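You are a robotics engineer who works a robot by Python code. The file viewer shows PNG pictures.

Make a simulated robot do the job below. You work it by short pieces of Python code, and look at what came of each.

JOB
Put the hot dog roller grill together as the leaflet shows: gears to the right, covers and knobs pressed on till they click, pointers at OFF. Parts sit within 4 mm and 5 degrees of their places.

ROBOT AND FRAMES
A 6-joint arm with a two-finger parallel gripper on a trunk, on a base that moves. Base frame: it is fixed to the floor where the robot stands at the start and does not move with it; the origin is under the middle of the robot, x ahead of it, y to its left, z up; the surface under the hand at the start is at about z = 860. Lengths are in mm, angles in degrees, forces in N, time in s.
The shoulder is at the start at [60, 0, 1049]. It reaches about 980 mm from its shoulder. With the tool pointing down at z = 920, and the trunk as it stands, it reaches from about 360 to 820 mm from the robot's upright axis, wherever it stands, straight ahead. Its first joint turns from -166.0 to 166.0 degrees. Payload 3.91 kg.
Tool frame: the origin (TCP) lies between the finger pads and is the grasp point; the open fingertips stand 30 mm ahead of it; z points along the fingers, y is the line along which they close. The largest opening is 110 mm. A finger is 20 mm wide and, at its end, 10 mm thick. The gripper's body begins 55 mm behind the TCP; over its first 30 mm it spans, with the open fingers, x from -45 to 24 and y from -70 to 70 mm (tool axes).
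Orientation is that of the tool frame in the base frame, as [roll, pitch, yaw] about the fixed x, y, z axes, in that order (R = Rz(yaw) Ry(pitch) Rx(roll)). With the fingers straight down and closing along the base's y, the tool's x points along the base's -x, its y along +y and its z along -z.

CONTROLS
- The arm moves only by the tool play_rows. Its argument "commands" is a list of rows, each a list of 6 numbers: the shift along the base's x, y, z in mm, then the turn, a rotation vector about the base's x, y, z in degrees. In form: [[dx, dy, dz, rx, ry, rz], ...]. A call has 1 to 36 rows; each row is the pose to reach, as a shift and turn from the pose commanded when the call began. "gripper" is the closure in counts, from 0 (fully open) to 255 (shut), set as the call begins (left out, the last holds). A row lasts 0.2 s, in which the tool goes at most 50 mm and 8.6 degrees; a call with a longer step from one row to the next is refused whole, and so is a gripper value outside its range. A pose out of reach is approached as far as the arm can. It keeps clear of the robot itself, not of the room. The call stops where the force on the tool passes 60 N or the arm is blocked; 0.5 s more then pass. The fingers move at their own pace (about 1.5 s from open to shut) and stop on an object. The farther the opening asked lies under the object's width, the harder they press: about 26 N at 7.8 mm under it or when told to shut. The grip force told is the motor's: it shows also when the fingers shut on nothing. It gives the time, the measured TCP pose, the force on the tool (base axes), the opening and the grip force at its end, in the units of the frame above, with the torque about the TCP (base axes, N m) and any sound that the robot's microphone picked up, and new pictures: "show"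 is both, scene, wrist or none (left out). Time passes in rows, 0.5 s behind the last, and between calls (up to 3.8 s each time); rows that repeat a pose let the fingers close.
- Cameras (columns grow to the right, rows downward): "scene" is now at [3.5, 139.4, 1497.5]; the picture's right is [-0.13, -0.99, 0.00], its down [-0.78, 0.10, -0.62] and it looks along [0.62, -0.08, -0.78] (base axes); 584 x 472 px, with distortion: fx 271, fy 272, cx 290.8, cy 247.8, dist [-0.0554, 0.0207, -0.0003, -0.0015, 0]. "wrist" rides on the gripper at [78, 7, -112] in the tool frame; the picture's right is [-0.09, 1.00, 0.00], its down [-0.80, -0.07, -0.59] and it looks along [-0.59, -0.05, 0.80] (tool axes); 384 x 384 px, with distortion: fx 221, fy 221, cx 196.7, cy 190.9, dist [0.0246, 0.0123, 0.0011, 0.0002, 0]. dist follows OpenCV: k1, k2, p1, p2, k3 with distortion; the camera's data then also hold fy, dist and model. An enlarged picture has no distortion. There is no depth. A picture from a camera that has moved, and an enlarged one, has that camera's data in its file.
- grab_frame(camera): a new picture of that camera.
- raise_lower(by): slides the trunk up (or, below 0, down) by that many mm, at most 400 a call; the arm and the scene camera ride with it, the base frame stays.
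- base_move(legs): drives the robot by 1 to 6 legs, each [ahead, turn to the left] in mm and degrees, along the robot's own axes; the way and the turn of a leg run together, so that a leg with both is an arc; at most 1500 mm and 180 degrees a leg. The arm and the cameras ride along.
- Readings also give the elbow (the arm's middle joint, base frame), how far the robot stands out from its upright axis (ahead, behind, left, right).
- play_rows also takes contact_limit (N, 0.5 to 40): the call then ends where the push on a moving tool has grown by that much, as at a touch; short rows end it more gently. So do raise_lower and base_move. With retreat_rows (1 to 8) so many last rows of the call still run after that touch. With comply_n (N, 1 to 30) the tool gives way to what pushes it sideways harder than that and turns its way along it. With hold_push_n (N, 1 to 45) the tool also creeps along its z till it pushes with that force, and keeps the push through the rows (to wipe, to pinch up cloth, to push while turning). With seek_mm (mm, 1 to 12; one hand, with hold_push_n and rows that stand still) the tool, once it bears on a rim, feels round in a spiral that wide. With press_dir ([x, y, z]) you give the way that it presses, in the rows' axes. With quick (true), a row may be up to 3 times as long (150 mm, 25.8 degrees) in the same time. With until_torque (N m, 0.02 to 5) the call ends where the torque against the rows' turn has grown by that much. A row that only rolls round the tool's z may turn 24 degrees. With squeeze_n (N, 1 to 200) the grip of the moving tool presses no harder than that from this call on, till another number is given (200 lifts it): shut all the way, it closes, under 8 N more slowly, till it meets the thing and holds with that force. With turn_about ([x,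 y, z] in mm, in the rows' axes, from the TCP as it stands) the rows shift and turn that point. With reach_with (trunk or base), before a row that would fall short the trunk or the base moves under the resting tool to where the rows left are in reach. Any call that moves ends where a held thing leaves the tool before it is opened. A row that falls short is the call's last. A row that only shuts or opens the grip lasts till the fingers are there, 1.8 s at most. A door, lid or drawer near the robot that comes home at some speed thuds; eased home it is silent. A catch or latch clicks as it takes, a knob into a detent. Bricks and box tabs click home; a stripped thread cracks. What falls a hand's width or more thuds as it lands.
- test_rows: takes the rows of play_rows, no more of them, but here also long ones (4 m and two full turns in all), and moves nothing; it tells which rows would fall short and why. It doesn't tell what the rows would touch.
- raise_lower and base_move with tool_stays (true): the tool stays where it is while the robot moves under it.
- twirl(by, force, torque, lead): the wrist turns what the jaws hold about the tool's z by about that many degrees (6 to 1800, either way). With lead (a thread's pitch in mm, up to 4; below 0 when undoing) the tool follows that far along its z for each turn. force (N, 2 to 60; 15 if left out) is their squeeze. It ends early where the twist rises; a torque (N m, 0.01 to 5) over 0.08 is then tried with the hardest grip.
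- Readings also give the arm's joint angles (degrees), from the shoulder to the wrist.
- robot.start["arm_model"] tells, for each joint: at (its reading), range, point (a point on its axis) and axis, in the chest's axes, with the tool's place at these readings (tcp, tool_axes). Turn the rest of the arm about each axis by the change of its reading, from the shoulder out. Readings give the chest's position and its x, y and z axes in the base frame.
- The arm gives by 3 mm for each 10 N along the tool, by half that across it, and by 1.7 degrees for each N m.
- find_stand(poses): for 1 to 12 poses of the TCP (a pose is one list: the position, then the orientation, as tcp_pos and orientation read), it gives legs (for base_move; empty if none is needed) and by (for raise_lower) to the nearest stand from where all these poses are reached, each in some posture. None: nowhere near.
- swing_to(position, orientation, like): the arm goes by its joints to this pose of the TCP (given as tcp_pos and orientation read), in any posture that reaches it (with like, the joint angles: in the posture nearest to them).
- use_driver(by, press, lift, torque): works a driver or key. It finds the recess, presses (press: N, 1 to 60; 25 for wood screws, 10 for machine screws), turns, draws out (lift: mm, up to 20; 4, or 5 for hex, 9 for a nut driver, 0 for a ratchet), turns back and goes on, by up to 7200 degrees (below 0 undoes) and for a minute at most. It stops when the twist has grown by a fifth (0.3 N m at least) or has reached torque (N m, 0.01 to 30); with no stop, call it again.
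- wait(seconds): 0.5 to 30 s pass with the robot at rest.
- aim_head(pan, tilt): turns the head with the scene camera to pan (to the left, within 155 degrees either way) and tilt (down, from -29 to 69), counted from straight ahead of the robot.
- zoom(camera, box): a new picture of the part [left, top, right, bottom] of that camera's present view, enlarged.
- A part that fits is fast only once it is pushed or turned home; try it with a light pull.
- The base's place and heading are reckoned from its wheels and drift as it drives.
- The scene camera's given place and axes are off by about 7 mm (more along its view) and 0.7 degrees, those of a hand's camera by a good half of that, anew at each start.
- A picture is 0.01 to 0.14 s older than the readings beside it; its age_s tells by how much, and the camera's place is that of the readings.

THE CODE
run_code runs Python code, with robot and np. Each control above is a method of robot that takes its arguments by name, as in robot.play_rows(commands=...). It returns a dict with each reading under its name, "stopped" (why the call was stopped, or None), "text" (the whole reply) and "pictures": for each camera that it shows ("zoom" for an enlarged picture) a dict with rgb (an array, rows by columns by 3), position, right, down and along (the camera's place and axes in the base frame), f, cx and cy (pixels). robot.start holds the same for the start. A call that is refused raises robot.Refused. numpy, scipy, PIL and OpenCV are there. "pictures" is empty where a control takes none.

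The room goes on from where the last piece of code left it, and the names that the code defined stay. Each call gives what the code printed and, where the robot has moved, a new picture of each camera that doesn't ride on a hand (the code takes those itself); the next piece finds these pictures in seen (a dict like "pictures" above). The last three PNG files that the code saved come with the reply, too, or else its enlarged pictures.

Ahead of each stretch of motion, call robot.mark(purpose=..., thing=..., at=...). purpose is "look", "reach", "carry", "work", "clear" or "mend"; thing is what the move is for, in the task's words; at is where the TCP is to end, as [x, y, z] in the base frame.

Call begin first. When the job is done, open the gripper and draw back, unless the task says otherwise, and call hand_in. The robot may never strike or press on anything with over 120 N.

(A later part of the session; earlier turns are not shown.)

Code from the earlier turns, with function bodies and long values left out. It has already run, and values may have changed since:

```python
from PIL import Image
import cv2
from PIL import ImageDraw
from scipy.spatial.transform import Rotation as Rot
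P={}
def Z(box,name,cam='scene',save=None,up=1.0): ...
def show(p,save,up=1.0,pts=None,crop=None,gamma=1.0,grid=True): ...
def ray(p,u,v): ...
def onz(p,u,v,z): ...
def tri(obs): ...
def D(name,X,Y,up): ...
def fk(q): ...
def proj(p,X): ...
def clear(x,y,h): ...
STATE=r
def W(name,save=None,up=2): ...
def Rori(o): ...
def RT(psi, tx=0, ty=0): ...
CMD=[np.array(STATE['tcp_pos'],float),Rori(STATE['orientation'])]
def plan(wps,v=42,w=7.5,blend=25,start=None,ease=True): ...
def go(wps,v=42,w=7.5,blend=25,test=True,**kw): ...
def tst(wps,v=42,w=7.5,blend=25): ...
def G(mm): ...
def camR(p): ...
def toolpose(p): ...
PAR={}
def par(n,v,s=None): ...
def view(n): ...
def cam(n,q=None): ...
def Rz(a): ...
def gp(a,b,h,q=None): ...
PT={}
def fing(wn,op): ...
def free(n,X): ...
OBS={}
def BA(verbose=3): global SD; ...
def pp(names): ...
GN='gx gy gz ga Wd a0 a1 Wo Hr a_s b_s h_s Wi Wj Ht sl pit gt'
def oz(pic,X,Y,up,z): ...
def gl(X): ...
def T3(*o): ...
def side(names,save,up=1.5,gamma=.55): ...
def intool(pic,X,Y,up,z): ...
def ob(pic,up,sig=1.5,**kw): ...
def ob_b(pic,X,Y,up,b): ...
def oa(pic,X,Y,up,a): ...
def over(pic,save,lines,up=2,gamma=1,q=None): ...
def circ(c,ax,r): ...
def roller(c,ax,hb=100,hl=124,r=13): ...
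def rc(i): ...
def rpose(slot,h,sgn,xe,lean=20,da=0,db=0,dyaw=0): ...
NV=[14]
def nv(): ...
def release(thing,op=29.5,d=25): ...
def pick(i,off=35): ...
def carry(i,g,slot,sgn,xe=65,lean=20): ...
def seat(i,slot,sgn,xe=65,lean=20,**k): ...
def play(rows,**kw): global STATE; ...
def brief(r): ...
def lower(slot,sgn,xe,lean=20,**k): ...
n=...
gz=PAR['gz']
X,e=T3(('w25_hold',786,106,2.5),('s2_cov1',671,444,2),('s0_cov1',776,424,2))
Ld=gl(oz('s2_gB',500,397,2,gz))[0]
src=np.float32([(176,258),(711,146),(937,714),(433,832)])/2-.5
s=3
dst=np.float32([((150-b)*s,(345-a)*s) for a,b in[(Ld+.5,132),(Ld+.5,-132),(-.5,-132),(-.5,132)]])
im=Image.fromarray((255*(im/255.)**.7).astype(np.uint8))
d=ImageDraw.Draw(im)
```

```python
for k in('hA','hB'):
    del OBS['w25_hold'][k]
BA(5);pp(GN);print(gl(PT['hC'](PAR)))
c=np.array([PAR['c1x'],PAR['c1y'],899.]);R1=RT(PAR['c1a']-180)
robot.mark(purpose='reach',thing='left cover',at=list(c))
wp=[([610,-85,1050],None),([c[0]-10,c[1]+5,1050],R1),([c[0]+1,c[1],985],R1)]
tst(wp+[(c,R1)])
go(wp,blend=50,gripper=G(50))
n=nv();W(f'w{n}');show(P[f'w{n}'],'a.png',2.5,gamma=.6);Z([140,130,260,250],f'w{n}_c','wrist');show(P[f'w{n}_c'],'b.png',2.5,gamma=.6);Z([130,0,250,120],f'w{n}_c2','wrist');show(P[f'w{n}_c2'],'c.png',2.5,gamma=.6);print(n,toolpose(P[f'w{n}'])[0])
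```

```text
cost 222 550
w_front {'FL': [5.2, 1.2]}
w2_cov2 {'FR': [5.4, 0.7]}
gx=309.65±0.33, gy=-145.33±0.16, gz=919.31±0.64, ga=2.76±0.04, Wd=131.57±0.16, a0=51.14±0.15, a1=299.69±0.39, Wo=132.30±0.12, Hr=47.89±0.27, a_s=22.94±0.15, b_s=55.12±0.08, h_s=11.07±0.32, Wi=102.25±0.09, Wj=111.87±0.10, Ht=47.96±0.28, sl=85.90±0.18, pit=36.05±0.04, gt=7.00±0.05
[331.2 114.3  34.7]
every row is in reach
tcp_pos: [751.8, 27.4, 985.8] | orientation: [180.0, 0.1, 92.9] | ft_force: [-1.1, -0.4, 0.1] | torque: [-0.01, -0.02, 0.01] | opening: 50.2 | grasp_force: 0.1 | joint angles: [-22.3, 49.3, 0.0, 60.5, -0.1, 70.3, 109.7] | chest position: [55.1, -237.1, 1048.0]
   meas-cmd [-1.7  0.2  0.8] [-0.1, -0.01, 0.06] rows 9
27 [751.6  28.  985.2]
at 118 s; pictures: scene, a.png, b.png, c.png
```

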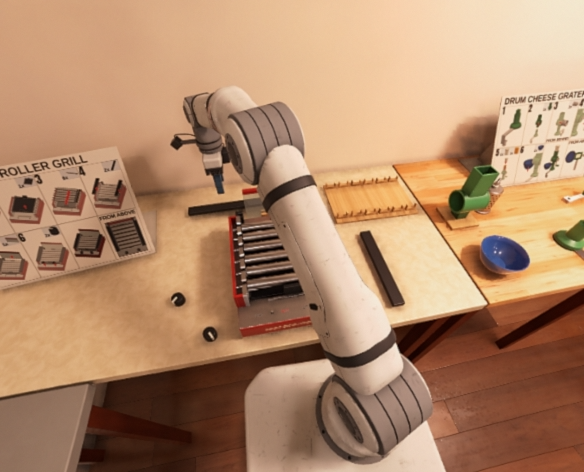

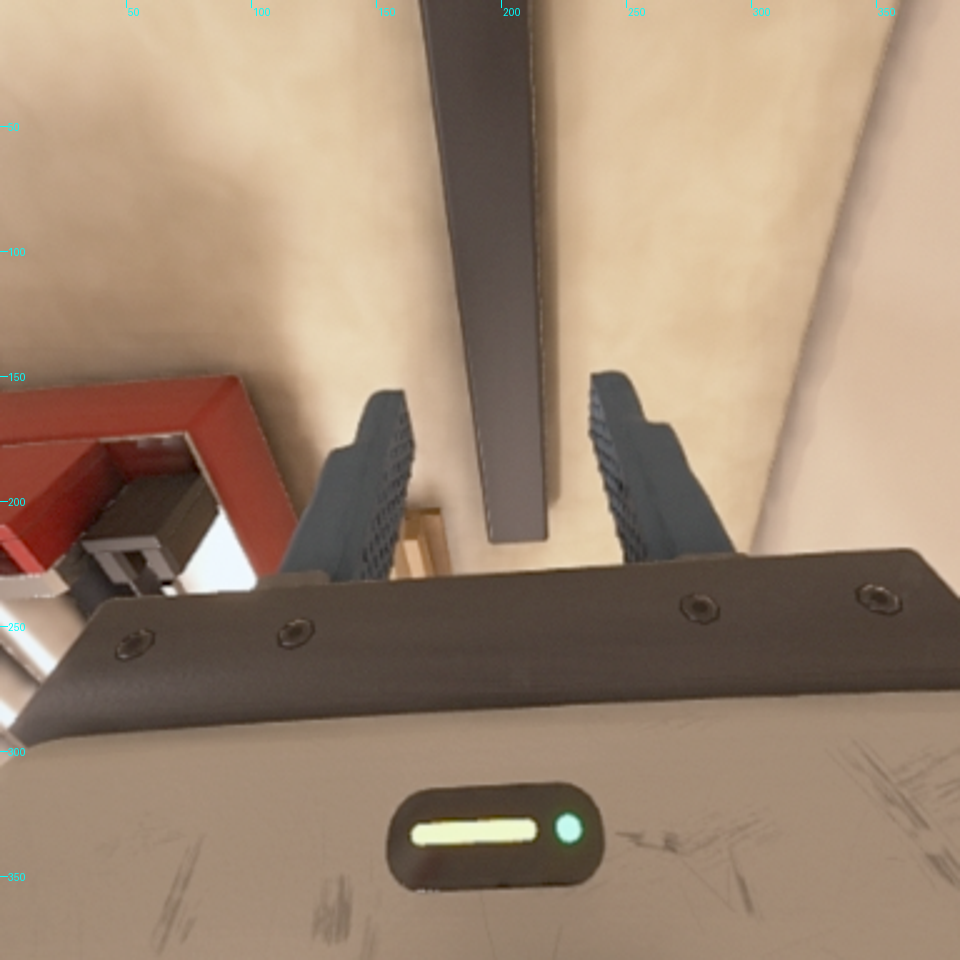

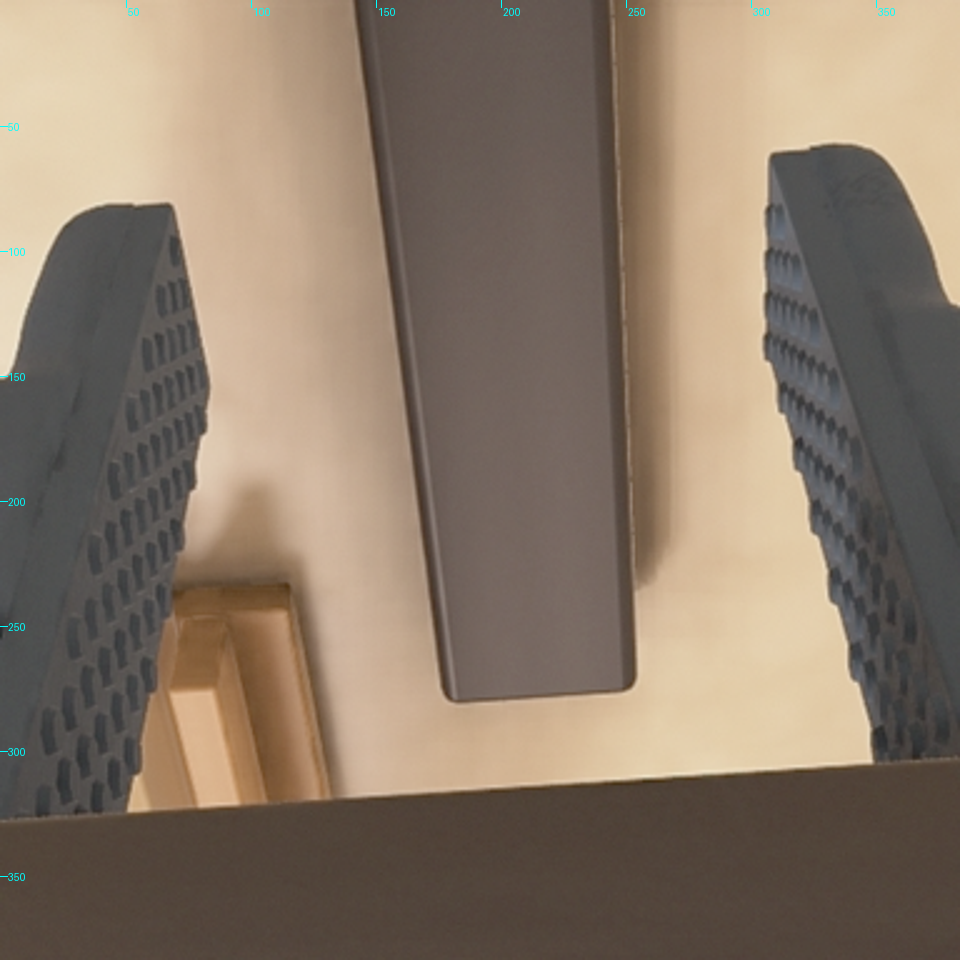

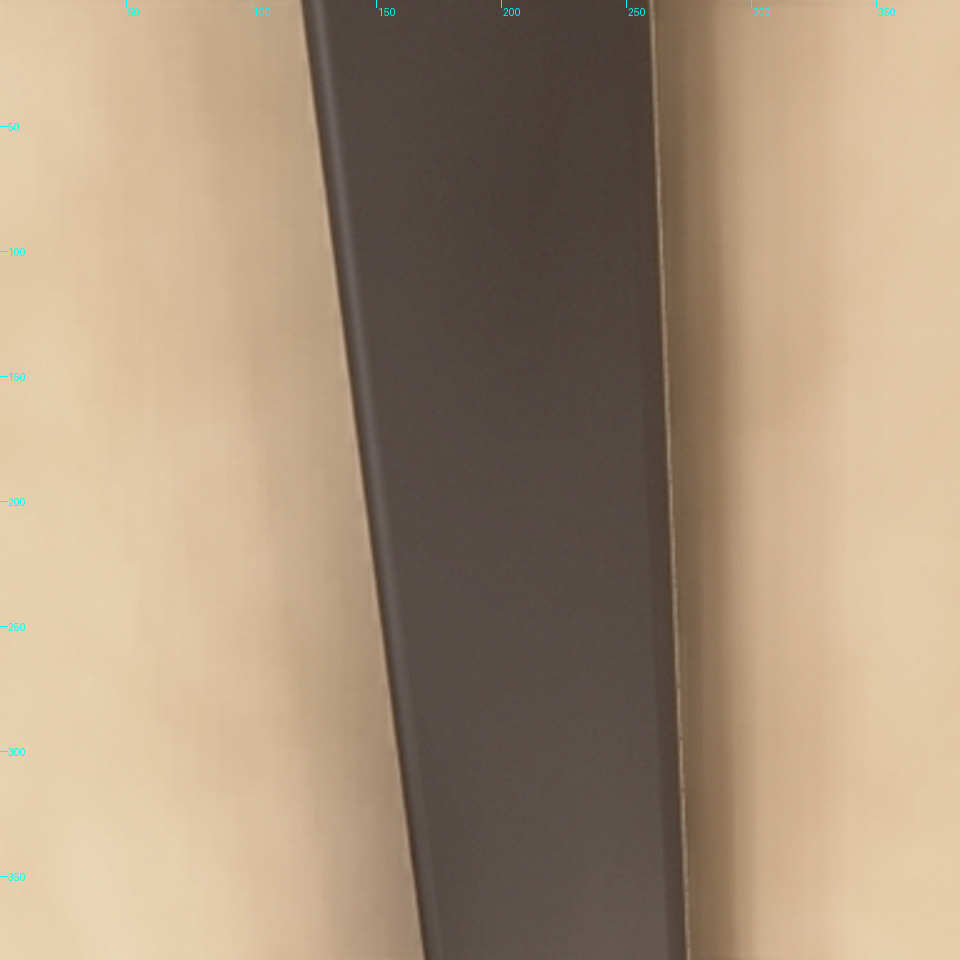

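```python
ob('w27_c',2.5,3,c1mpt=(445,703),c1mmt=(636,690))
Z([0,140,110,250],'w27_h','wrist');show(P['w27_h'],'a.png',2.5,gamma=.6)
BA(5);pp('cL cW czt czb c1x c1y c1a c2x c2y c2a')
z=PAR['czt']-1.5
A=[oz('w27_c2',300,0,2.5,z),oz('w27_c2',655,0,2.5,z),oz('w27_c',440,680,2.5,z),oz('w27_c',637,675,2.5,z)];print(A)
d=(A[0]+A[1]-A[2]-A[3]);print(np.degrees(np.arctan2(d[1],d[0])),np.mean(A,0))
```

```text
cost 222 554
w_front {'FL': [5.2, 1.2]}
w2_cov2 {'FR': [5.4, 0.7]}
s2_cov2 {'c2mpt': [0.5, 5.0]}
cL=124.14±0.23, cW=15.66±0.19, czt=877.92±0.85, czb=866.68±0.91, c1x=752.52±0.70, c1y=27.30±0.40, c1a=92.84±0.19, c2x=450.64±0.51, c2y=-399.39±0.42, c2a=2.74±0.12
[array([731.5, 122.7, 876.4]), array([764.7, 121.4, 876.4]), array([742.1, -93.6, 876.4]), array([774.8, -93.9, 876.4])]
92.7380600997573 [753.3  14.2 876.4]
at 118 s; pictures: a.png
```

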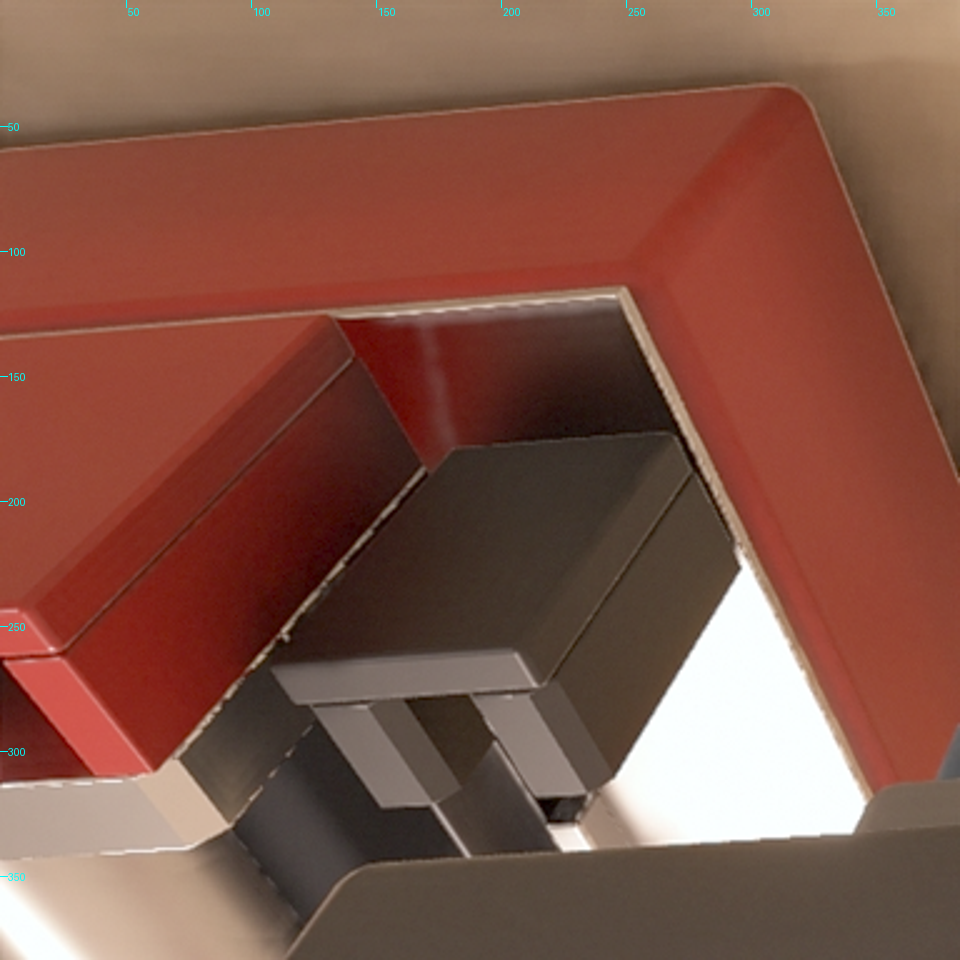

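```python
c=np.array([753.6,27.2,899.]);R1=RT(-87.2)
r=go([(c,R1)],v=30);assert not r['stopped']
r=play([[0]*6],gripper=255);assert 29<r['opening']<35
ac=(PAR['a0']+PAR['a1'])/2;bc=119.3;ga=PAR['ga']
robot.mark(purpose='carry',thing='left cover',at=list(gp(ac,bc,80.4)))
p=gp(ac+.7,bc,94)
wp=[([c[0],c[1]+8,1045],R1),([690,30,1055],RT(-75)),([p[0]+10,p[1]+3,1050],RT(ga)),(p,RT(ga))]
tst(wp);go(wp,blend=35)
def box(c,R,h):
    V=lambda a,b,d:c+R@(np.array([a,b,d])*h)
    return [[V(1,1,d),V(1,-1,d),V(-1,-1,d),V(-1,1,d),V(1,1,d)] for d in(1,-1)]
def chan(s): return [[gp(PAR['a0'],s*b,48),gp(PAR['a1'],s*b,48)] for b in(102.25,132.3)]
n=nv();Z([195,200,325,310],f's{n}_c');W(f'w{n}')
over(f's{n}_c','a.png',box(gp(ac,bc,94-26.5),Rz(ga),[124.3,16.2,6]),2,.6);show(P[f'w{n}'],'b.png',2,gamma=.6);print(n,gl(toolpose(P[f'w{n}'])[0]),gl(STATE['tcp_pos']))
```

```text
tcp_pos: [752.6, 27.0, 898.1] | orientation: [180.0, 0.1, 92.9] | ft_force: [-0.9, -0.4, -0.1] | torque: [-0.02, 0.01, -0.01] | opening: 50.2 | grasp_force: 0.0 | joint angles: [-22.3, 54.5, 0.0, 64.4, -0.1, 61.1, 109.6] | chest position: [55.1, -237.1, 1048.1]
   meas-cmd [-1.  -0.2 -0.9] [-0.1, -0.0, 0.1] rows 5
tcp_pos: [752.1, 27.1, 899.8] | orientation: [-179.9, 0.1, 92.9] | ft_force: [-0.5, -0.7, 0.7] | mean force: [-0.07, -0.15, 0.61] | torque: [-0.01, 0.0, 0.04] | opening: 32.2 | grasp_force: 26.3 | joint angles: [-22.3, 54.5, 0.0, 64.4, -0.1, 61.2, 109.6] | chest position: [55.0, -237.1, 1048.0]
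   meas-cmd [-1.5 -0.1  0.8] [-0.1, 0.09, 0.1] rows 1
every row is in reach
tcp_pos: [478.8, -17.7, 1012.8] | orientation: [179.9, 0.2, -177.8] | ft_force: [0.4, -0.3, -0.3] | torque: [0.03, 0.0, 0.0] | opening: 32.2 | grasp_force: 26.2 | joint angles: [-30.8, 11.9, 0.0, 119.0, 0.0, 48.9, 28.6] | chest position: [55.1, -237.2, 1048.1]
   meas-cmd [-1.  -0.  -0.5] [0.11, -0.2, -0.56] rows 18
28 [174.9 120.3  94.3] [175.1 119.3  93.5]
at 125 s; pictures: scene, a.png, b.png
```

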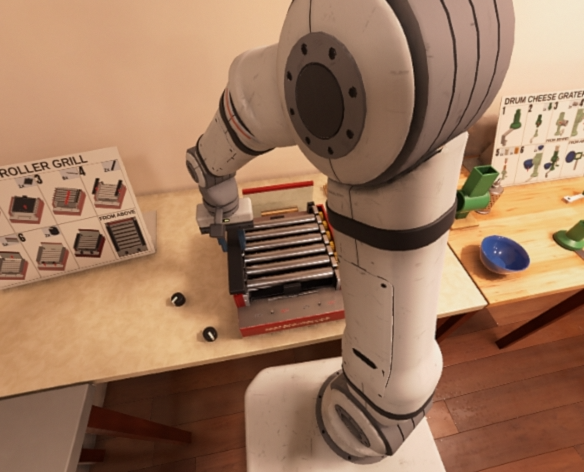

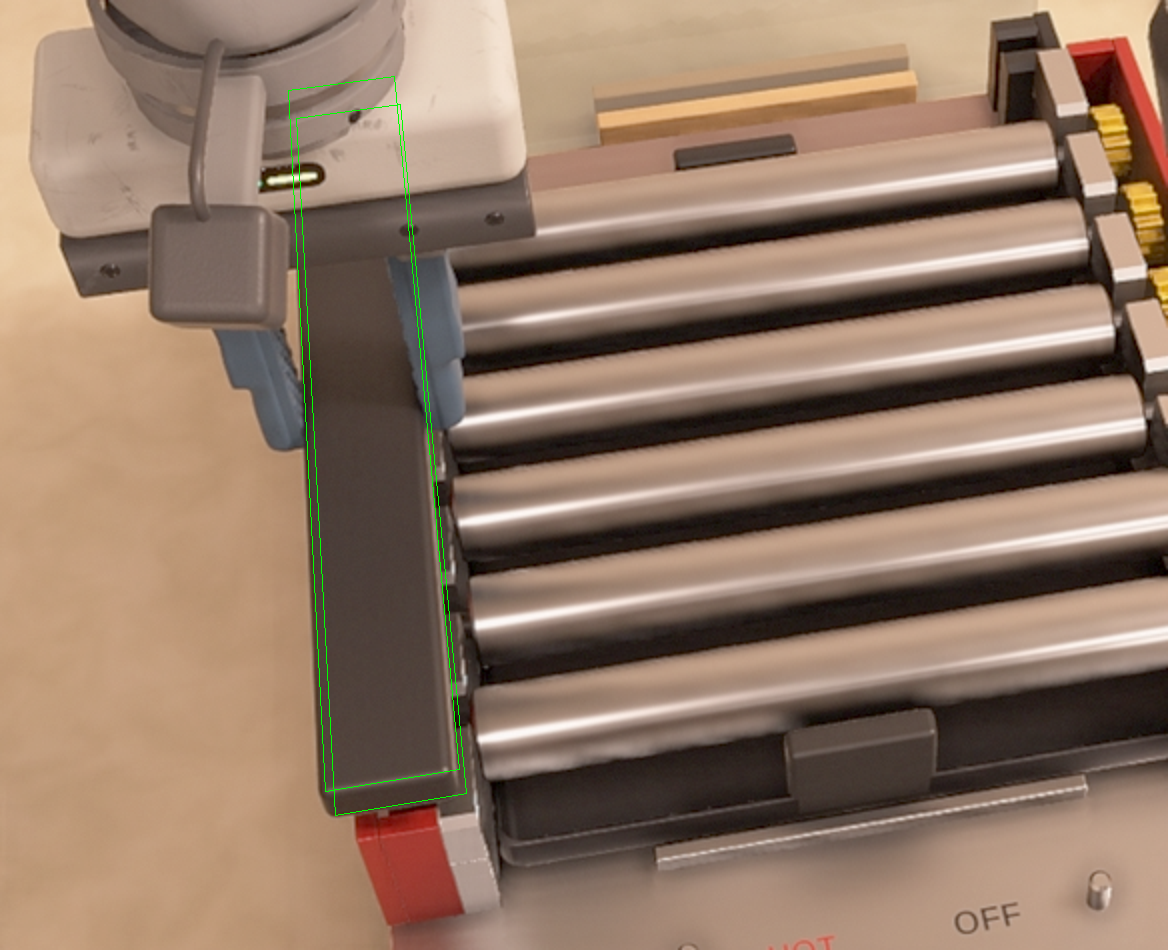

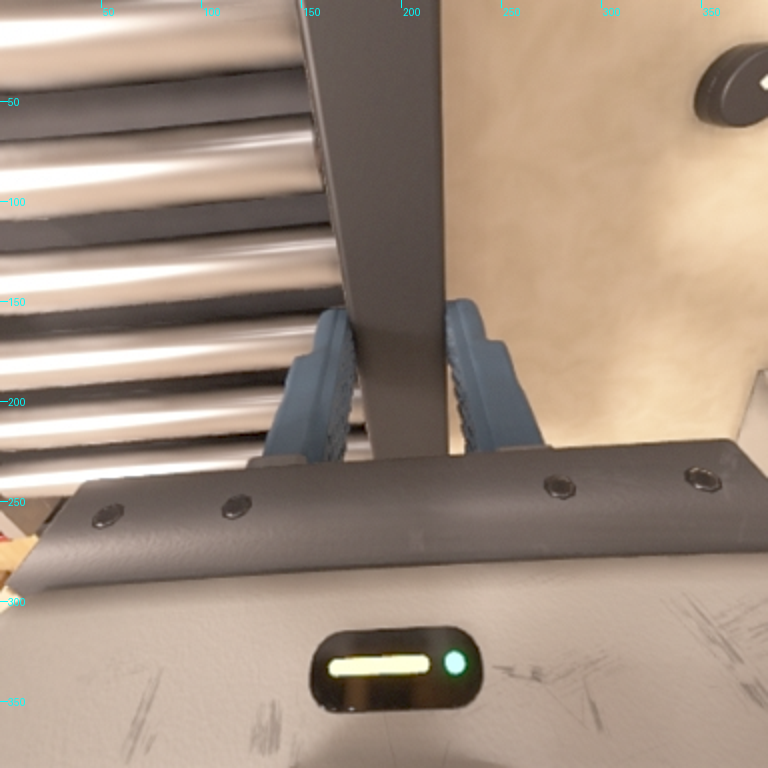

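```python
Rc=RT(ga+.5)
r=play(plan([(gp(ac+.9,bc,90),Rc),(gp(ac+.9,bc,79),Rc)],v=3,blend=1),contact_limit=8)
n=nv();Z([210,245,280,315],f's{n}_c');W(f'w{n}')
h=(gl(toolpose(P[f'w{n}'])[0])+gl(STATE['tcp_pos']))/2;print(h,gl(CMD[0]))
over(f's{n}_c','a.png',box(gp(ac,bc,54),Rz(ga),[124.3,16.5,6]),2,.6)
```

```text
tcp_pos: [480.0, -17.4, 1002.0] | orientation: [-180.0, 0.1, -177.0] | ft_force: [0.2, -0.4, 1.4] | torque: [-0.02, 0.0, -0.01] | opening: 32.2 | grasp_force: 26.2 | joint angles: [-30.7, 13.0, 0.0, 119.7, -0.1, 47.2, 27.8] | chest position: [55.0, -237.2, 1048.0] | heard: snap | stopped in row 8: the force on the tool changed by as much as was asked; the commanded pose now lies on the row's line, as far along as the tool got
   meas-cmd [-0.   0.3 -0. ] [0.01, -0.1, -0.26] rows 8
[175.6 119.6  83.1] [176.3 119.3  82.7]
at 128 s; pictures: scene, a.png
```

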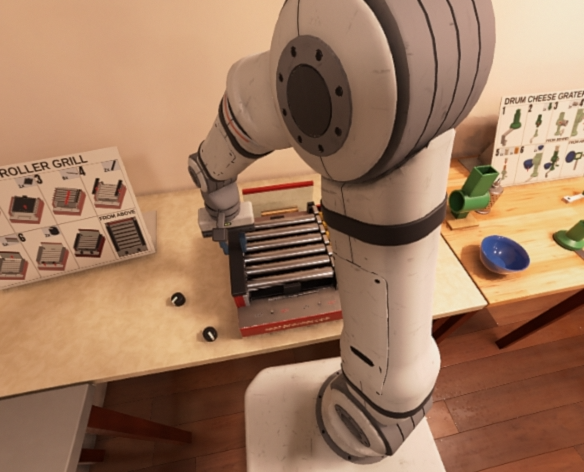

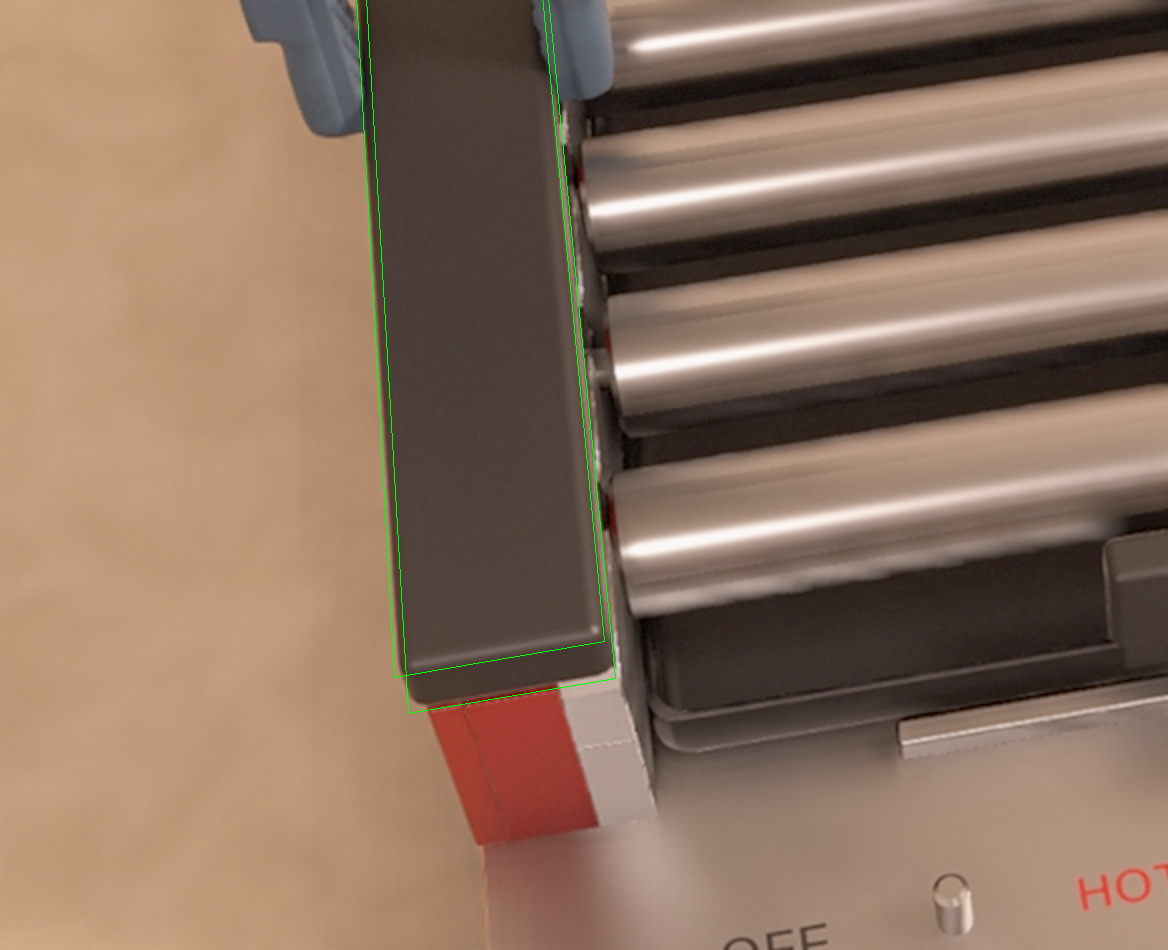

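```python
robot.mark(purpose='work',thing='left cover',at=list(CMD[0]-[0,0,1]))
r=play([[0,0,-2,0,0,0],[0,0,-4,0,0,0],[0,0,-5.5,0,0,0]],contact_limit=20)
n=nv();Z([210,245,280,315],f's{n}_c');print(gl(STATE['tcp_pos']))
d=84.8-gl(CMD[0])[2]
r=play([[0,0,d*.5,0,0,0],[0,0,d*.8,0,0,0],[0,0,d,0,0,0]])
n2=nv();Z([210,245,280,315],f's{n2}_c');print(gl(STATE['tcp_pos']))
a=np.hstack([P[f's{k}_c']['rgb'][270:430,170:350] for k in(n-1,n,n2)]);Image.fromarray((255*(a/255.)**.6).astype(np.uint8)).resize((1350,400),Image.BICUBIC).save('a.png')
```

```text
tcp_pos: [480.0, -17.4, 1001.9] | orientation: [-180.0, 0.2, -177.0] | ft_force: [3.3, -0.3, 13.3] | torque: [-0.1, 0.14, -0.03] | opening: 32.2 | grasp_force: 26.5 | joint angles: [-30.7, 13.1, 0.0, 119.7, -0.2, 47.1, 27.8] | chest position: [53.8, -235.3, 1049.0]
   meas-cmd [-0.   0.3  5.4] [0.01, -0.2, -0.26] rows 3
[176.3 119.6  82.6]
tcp_pos: [480.0, -17.4, 1002.0] | orientation: [-180.0, 0.1, -177.0] | ft_force: [2.8, -0.5, -6.8] | torque: [0.04, -0.11, 0.01] | opening: 32.2 | grasp_force: 25.9 | joint angles: [-30.7, 12.9, 0.0, 119.8, -0.2, 47.2, 27.8] | chest position: [54.7, -235.4, 1047.6]
   meas-cmd [-0.   0.3 -2.1] [0.01, -0.1, -0.26] rows 3
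[176.3 119.6  82.7]
at 129 s; pictures: scene, a.png
```

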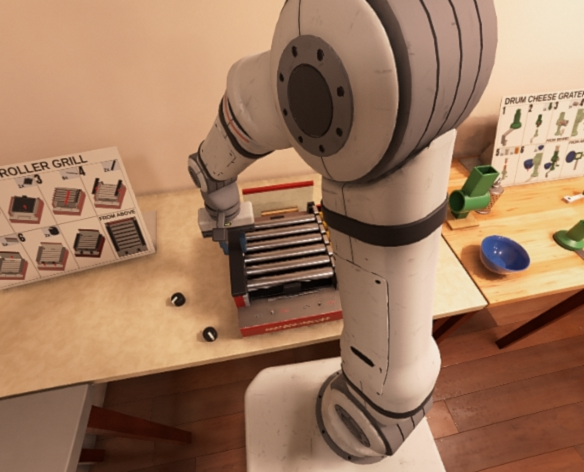

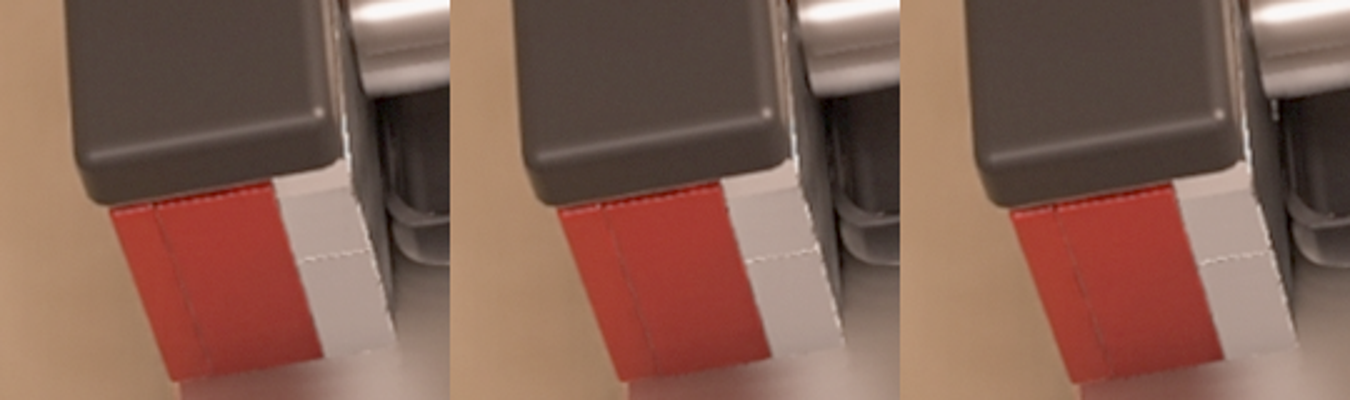

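```python
robot.mark(purpose='clear',thing='left cover',at=list(CMD[0]+[0,0,25]))
play([[0,0,-2,0,0,0]],gripper=G(50))
c=np.array([PAR['c2x']+.8,PAR['c2y'],898.5]);R2=RT(PAR['c2a']+.15);c0=CMD[0].copy()
robot.mark(purpose='reach',thing='right cover',at=list(c))
wp=[(c0+[0,0,45],None),([c[0],c[1],1035],R2),(c,R2)]
tst(wp);r=go(wp,blend=35);assert not r['stopped']
r=play([[0]*6],gripper=255);assert 29<r['opening']<35
robot.mark(purpose='carry',thing='right cover',at=list(gp(ac,-bc,82)))
p=gp(ac+.7,-bc,95)
wp=[([c[0],c[1]+5,1035],R2),([p[0],p[1],1035],RT(ga+.15)),(p,RT(ga+.15))]
go(wp,blend=40)
n=nv();Z([280,200,380,310],f's{n}_c');W(f'w{n}')
over(f's{n}_c','a.png',box(gp(ac,-bc,95-27.5),Rz(ga),[124.3,16.5,6]),2,.6);over(f'w{n}','b.png',box(gp(ac,-bc,95-27.5),Rz(ga),[90,16.5,6])+[[gp(a,-132.3,48) for a in np.linspace(80,290,10)],[gp(a,-132.3,0) for a in np.linspace(80,290,10)]],2.5,.6);print(n,gl(toolpose(P[f'w{n}'])[0]),gl(STATE['tcp_pos']))
```

```text
tcp_pos: [477.7, -16.8, 1002.0] | orientation: [-179.9, 0.2, -177.0] | ft_force: [-0.3, -0.5, -0.6] | torque: [0.0, -0.04, 0.0] | opening: 50.0 | grasp_force: 0.0 | joint angles: [-30.8, 12.9, 0.0, 119.9, -0.2, 47.1, 27.9] | chest position: [53.9, -235.2, 1048.7]
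   meas-cmd [-2.3  0.9 -0.1] [-0.09, -0.21, -0.26] rows 1
every row is in reach
tcp_pos: [451.6, -398.7, 900.1] | orientation: [-179.9, 0.1, -177.3] | ft_force: [-0.2, -0.4, 0.0] | torque: [0.01, -0.01, 0.0] | opening: 50.0 | grasp_force: 0.1 | joint angles: [26.1, 19.3, 0.0, 133.0, 0.1, 27.6, -28.7] | chest position: [54.0, -235.3, 1048.6]
   meas-cmd [0.2 0.7 1.6] [-0.1, -0.1, -0.19] rows 15
tcp_pos: [451.7, -398.8, 900.5] | orientation: [-179.9, 0.1, -177.3] | ft_force: [-0.4, 0.5, -0.1] | mean force: [0.33, -0.16, 0.04] | torque: [-0.03, -0.01, 0.0] | opening: 32.4 | grasp_force: 26.0 | joint angles: [26.1, 19.2, 0.0, 132.9, 0.1, 27.7, -28.7] | chest position: [54.0, -235.3, 1048.6]
   meas-cmd [0.3 0.6 2. ] [-0.1, -0.1, -0.19] rows 1
tcp_pos: [489.2, -256.0, 1014.4] | orientation: [-179.9, 0.1, -177.3] | ft_force: [-0.5, 0.3, -1.2] | torque: [0.02, 0.0, 0.05] | opening: 32.2 | grasp_force: 25.9 | joint angles: [3.4, 5.8, 0.0, 127.0, 0.0, 47.1, -5.9] | chest position: [54.0, -235.3, 1048.6]
   meas-cmd [-2.1 -0.   0.1] [-0.09, -0.1, -0.21] rows 9
32 [ 174.5 -120.7   94. ] [ 174.  -119.2   95.1]
at 137 s; pictures: scene, a.png, b.png
```

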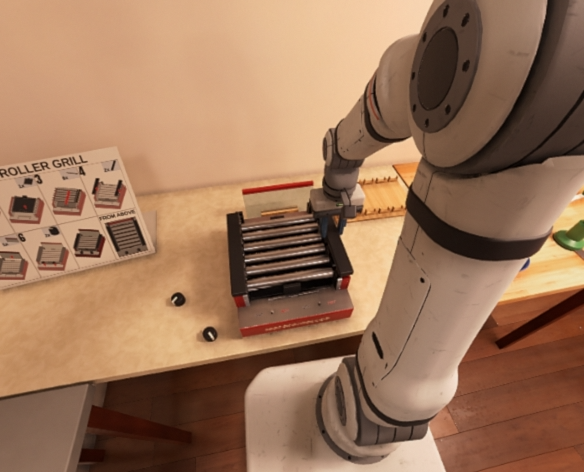

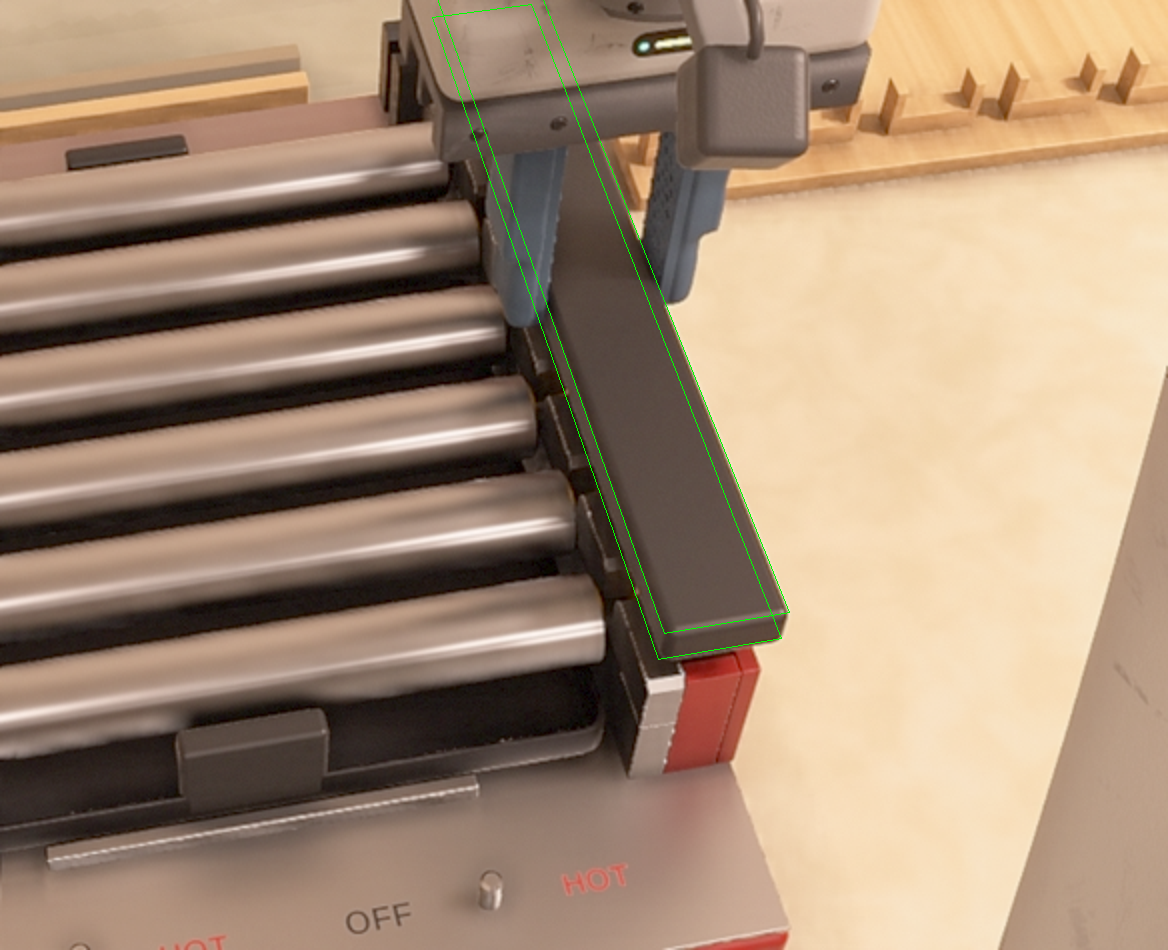

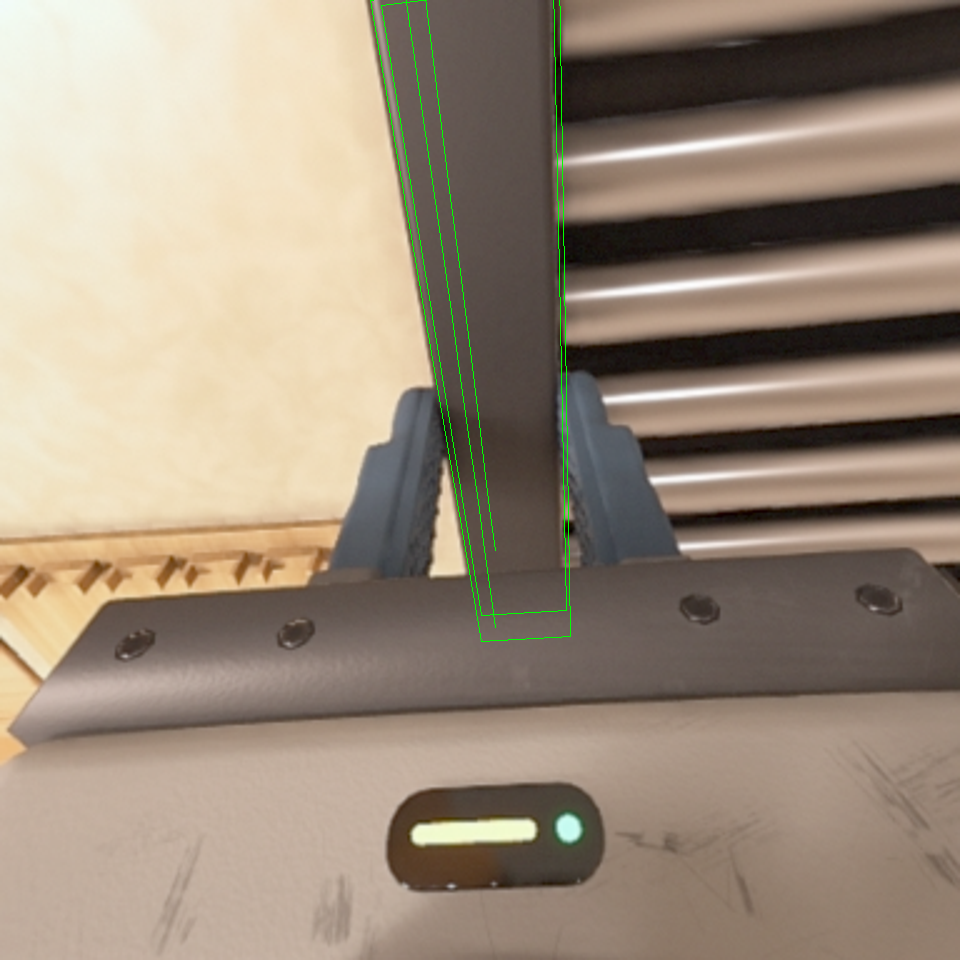

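```python
Rc=RT(ga+.2)
robot.mark(purpose='work',thing='right cover',at=list(gp(ac,-bc,82)))
r=play(plan([(gp(ac+1.1,-bc,91),Rc),(gp(ac+1.1,-bc,77),Rc)],v=3,blend=1),contact_limit=14)
n=nv();Z([305,235,375,305],f's{n}_c');print(gl(STATE['tcp_pos']),gl(CMD[0]))
over(f's{n}_c','a.png',box(gp(ac,-bc,54),Rz(ga),[124.3,16.5,6]),2,.6)
```

```text
tcp_pos: [490.9, -256.3, 1001.4] | orientation: [179.9, 0.3, -177.4] | ft_force: [1.6, 0.2, 12.6] | torque: [0.07, 0.06, 0.0] | opening: 32.2 | grasp_force: 26.0 | joint angles: [3.4, 7.3, 0.0, 127.7, 0.1, 44.7, -6.0] | chest position: [53.5, -235.3, 1048.8] | heard: snap
   meas-cmd [-0.8 -0.3  5.1] [0.11, -0.29, -0.36] rows 9
[ 175.7 -119.6   82.1] [ 176.5 -119.3   77. ]
at 139 s; pictures: scene, a.png
```

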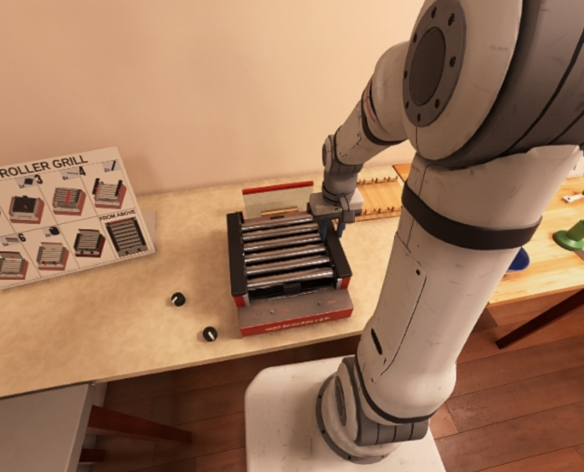

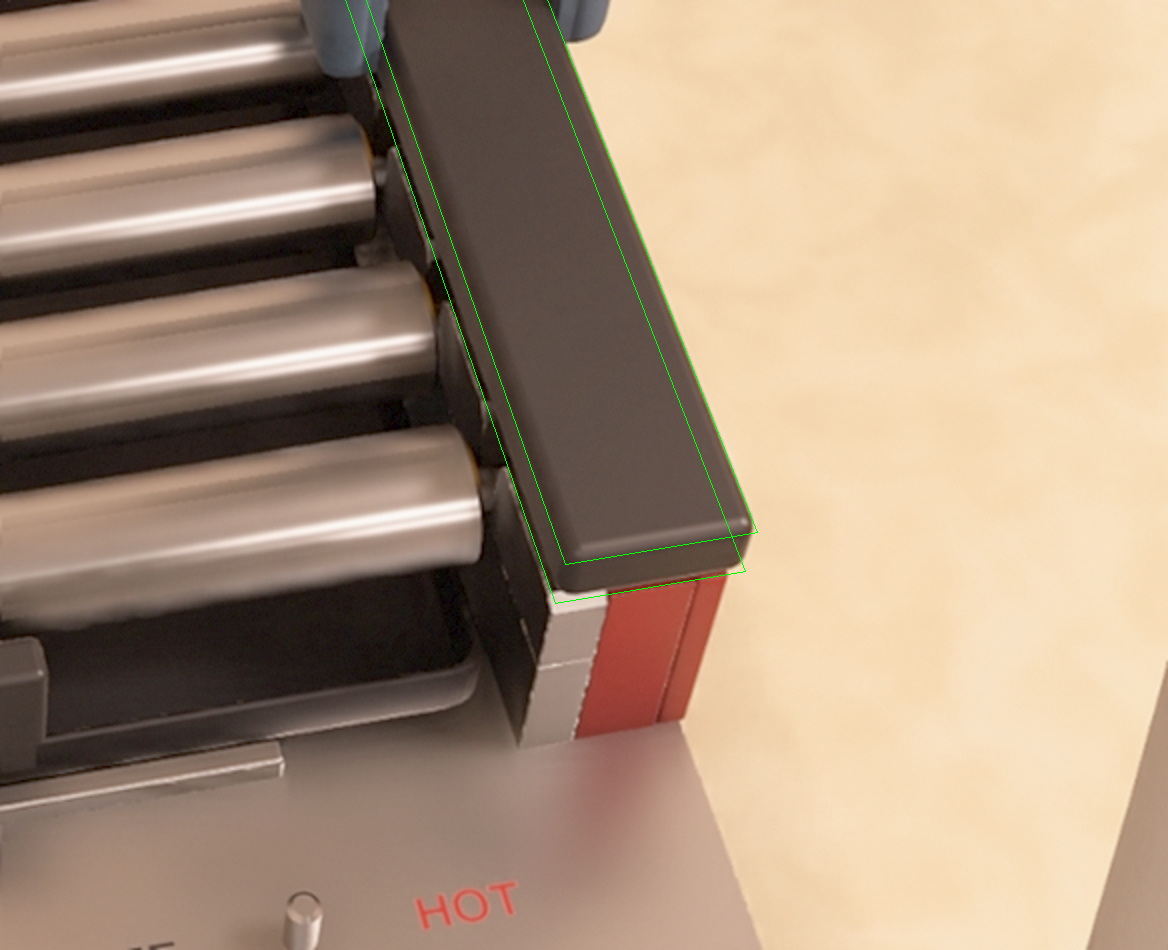

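```python
r=play([[0,0,4,0,0,0],[0,0,6.3,0,0,0],[0,0,7.3,0,0,0]]);print(gl(STATE['tcp_pos']))
for n,v in dict(bL=106,bW=6,bH=16,bx=697,by=-145,bz=980,ba=2,bt=0,bG=114).items():par(n,v,50 if n!='bt' else 2)
def bp(q,u,v,w): return Rz(q['ba'])@(Rot.from_euler('y',q['bt'],degrees=True).as_matrix()@np.array([u,v,w]))+[q['bx'],q['by'],q['bz']]
for sx,nx in((1,'B'),(-1,'F')):
    for sy,ny in((1,'L'),(-1,'R')):
        for zz,k in(('t',0),('b',1)): PT[f'b{nx}{ny}{zz}']=lambda q,sx=sx,sy=sy,k=k:bp(q,sx*q['bW'],sy*q['bL'],-k*q['bH'])
        PT[f'g{nx}{ny}']=lambda q,sx=sx,sy=sy:bp(q,sx*2.5,sy*q['bL'],-q['bG'])
ob('s2_gB',2,2.5,bBLt=(195,147),bFLt=(199,168),bFLb=(203,200),bBRt=(884,58),bFRt=(891,78),bFRb=(890,111),gFL=(247,431))
ob('s0_gBL',2,2.5,bBLt=(221,66),bFLb=(230,129));ob('s0_gBR',2,2.5,bBRt=(326,38),bFRt=(337,60),bFRb=(325,101))
ob('s1_cov1',2,2.5,bBLt=(632,125),bFLb=(684,174),gFL=(920,358),wLBt=(653,511),hC=(709,399))
ob('w27_h',2.5,3,hC=(517,650),wLBt=(22,608),hD=(270,668));ob('w25_hold',2.5,3,hD=(311,159))
BA(5);pp('bL bW bH bx by bz ba bt bG');print(gl(PT['hC'](PAR)),gl(PT['hD'](PAR)))
zz=PT['hC'](PAR)[2]
for xy in[(462,265),(583,254),(427,524),(542,519)]:print(xy,gl(oz('w25_hold',*xy,2.5,zz-2)))
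show(P['w9_sh'],'a.png',2.5,pts=proj(cam('w9_sh'),[PT[k](PAR) for k in('bFRt','bBRt','bFRb','gFR')]))
```

```text
tcp_pos: [490.9, -256.3, 1001.4] | orientation: [179.9, 0.3, -177.4] | ft_force: [2.1, -1.7, -4.1] | torque: [0.07, -0.08, 0.0] | opening: 32.2 | grasp_force: 26.4 | joint angles: [3.4, 7.1, 0.0, 127.8, 0.1, 44.8, -6.0] | chest position: [55.4, -234.9, 1048.6]
   meas-cmd [-0.8 -0.3 -2.2] [0.11, -0.29, -0.36] rows 3
[ 175.7 -119.6   82.1]
cost 239 596
w_front {'FL': [5.3, 1.1]}
w2_cov2 {'FR': [5.6, 0.6]}
bL=106.58±0.34, bW=4.89±0.40, bH=12.80±0.64, bx=698.73±1.30, by=-145.91±0.38, bz=979.81±1.18, ba=2.80±0.18, bt=-0.22±1.56, bG=113.46±3.03
[330.5 114.2  35.9] [305.3 114.   36. ]
(462, 265) [314.6 108.1  33.9]
(583, 254) [321.3 108.1  33.9]
(427, 524) [314.5  94.3  33.9]
(542, 519) [321.4  94.2  33.9]
at 139 s; pictures: scene, a.png
```

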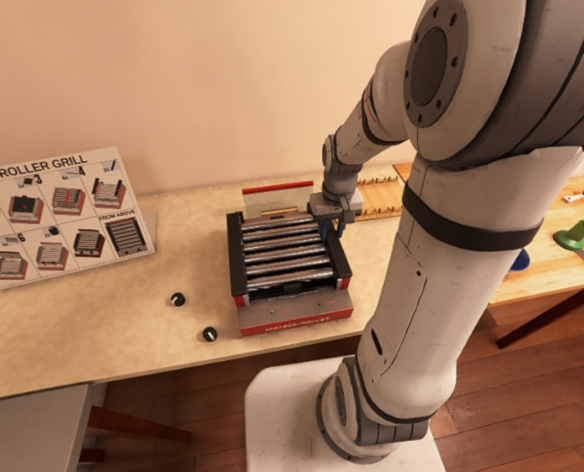

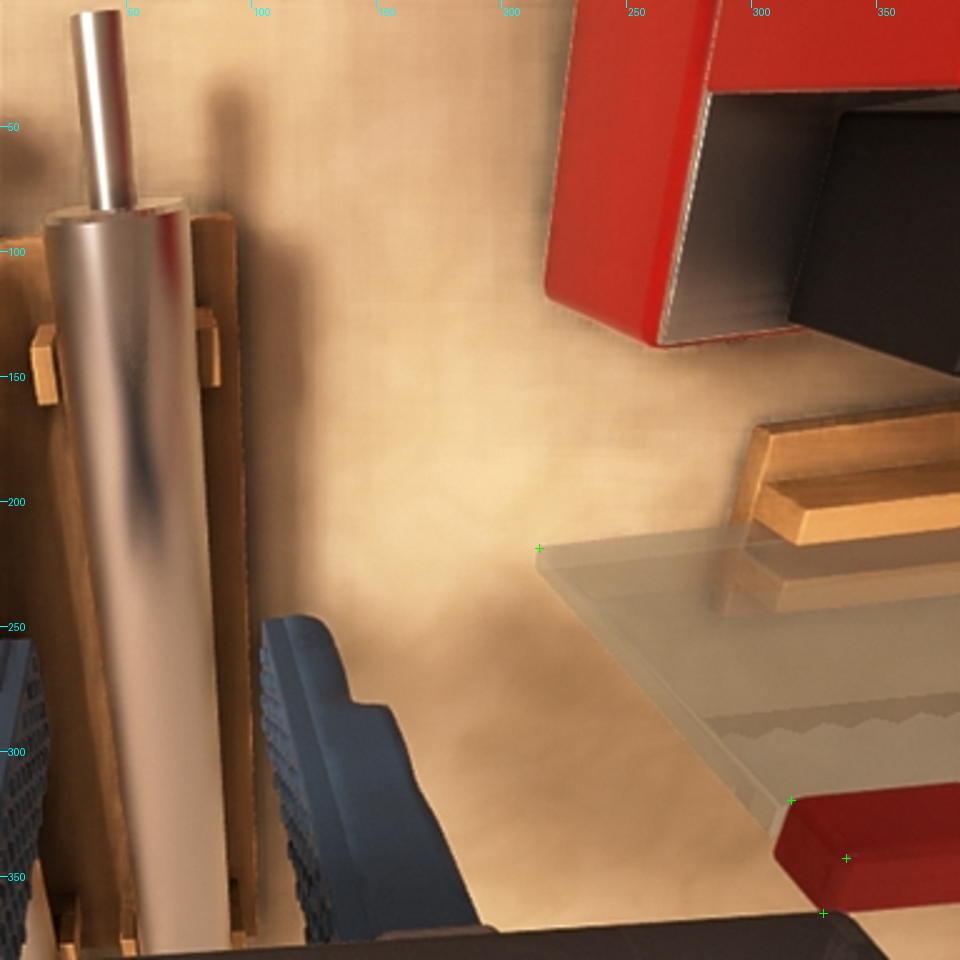

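```python
ob('w9_sh',2.5,3,gFR=(539,547),bFRb=(791,799),bFRt=(844,857))
BA(6);pp('bL bW bH bx by bz ba bt bG')
robot.mark(purpose='clear',thing='right cover',at=list(CMD[0]+[0,0,25]))
play([[0,0,-2,0,0,0]],gripper=G(42))
c=np.array([PAR['bx']+1,PAR['by'],PAR['bz']+13]);R3=RT(PAR['ba']-90);c0=CMD[0].copy()
robot.mark(purpose='reach',thing='glass shield',at=list(c))
wp=[(c0+[0,0,50],None),([c[0]-5,c[1],1060],R3),([c[0],c[1],1022],R3)]
tst(wp);r=go(wp,blend=30);assert not r['stopped']
n=nv();W(f'w{n}');Z([225,150,335,240],f's{n}_b')
bar=[[bp(PAR,s*PAR['bW'],v,0) for v in np.linspace(-106,85,12)] for s in(1,-1)]
over(f'w{n}','a.png',bar,2.5);show(P[f's{n}_b'],'b.png',2);print(n,toolpose(P[f'w{n}'])[0])
```

```text
cost 237 602
bL=106.60±0.19, bW=4.97±0.35, bH=12.65±0.47, bx=698.86±0.65, by=-145.92±0.30, bz=979.63±0.80, ba=2.78±0.16, bt=-0.02±0.56, bG=113.10±1.31
tcp_pos: [491.1, -257.3, 1002.5] | orientation: [179.9, 0.3, -177.4] | ft_force: [-0.1, 0.5, 0.8] | torque: [0.01, -0.01, -0.01] | opening: 42.2 | grasp_force: 0.1 | joint angles: [3.4, 7.0, 0.0, 127.9, 0.1, 44.9, -6.0] | chest position: [54.9, -234.8, 1048.9]
   meas-cmd [-0.6 -1.3  0.9] [0.11, -0.29, -0.36] rows 1
every row is in reach
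tcp_pos: [699.0, -146.7, 1022.8] | orientation: [-179.9, 0.0, 92.6] | ft_force: [0.5, 0.5, 0.4] | torque: [0.02, -0.01, 0.01] | opening: 42.2 | grasp_force: 0.0 | joint angles: [-8.5, 32.4, 0.0, 85.5, 0.0, 62.2, 96.0] | chest position: [55.0, -234.9, 1048.9]
   meas-cmd [-0.9 -0.8  0.8] [-0.0, 0.1, -0.18] rows 16
34 [ 698.3 -146.1 1020.7]
at 144 s; pictures: scene, a.png, b.png
```

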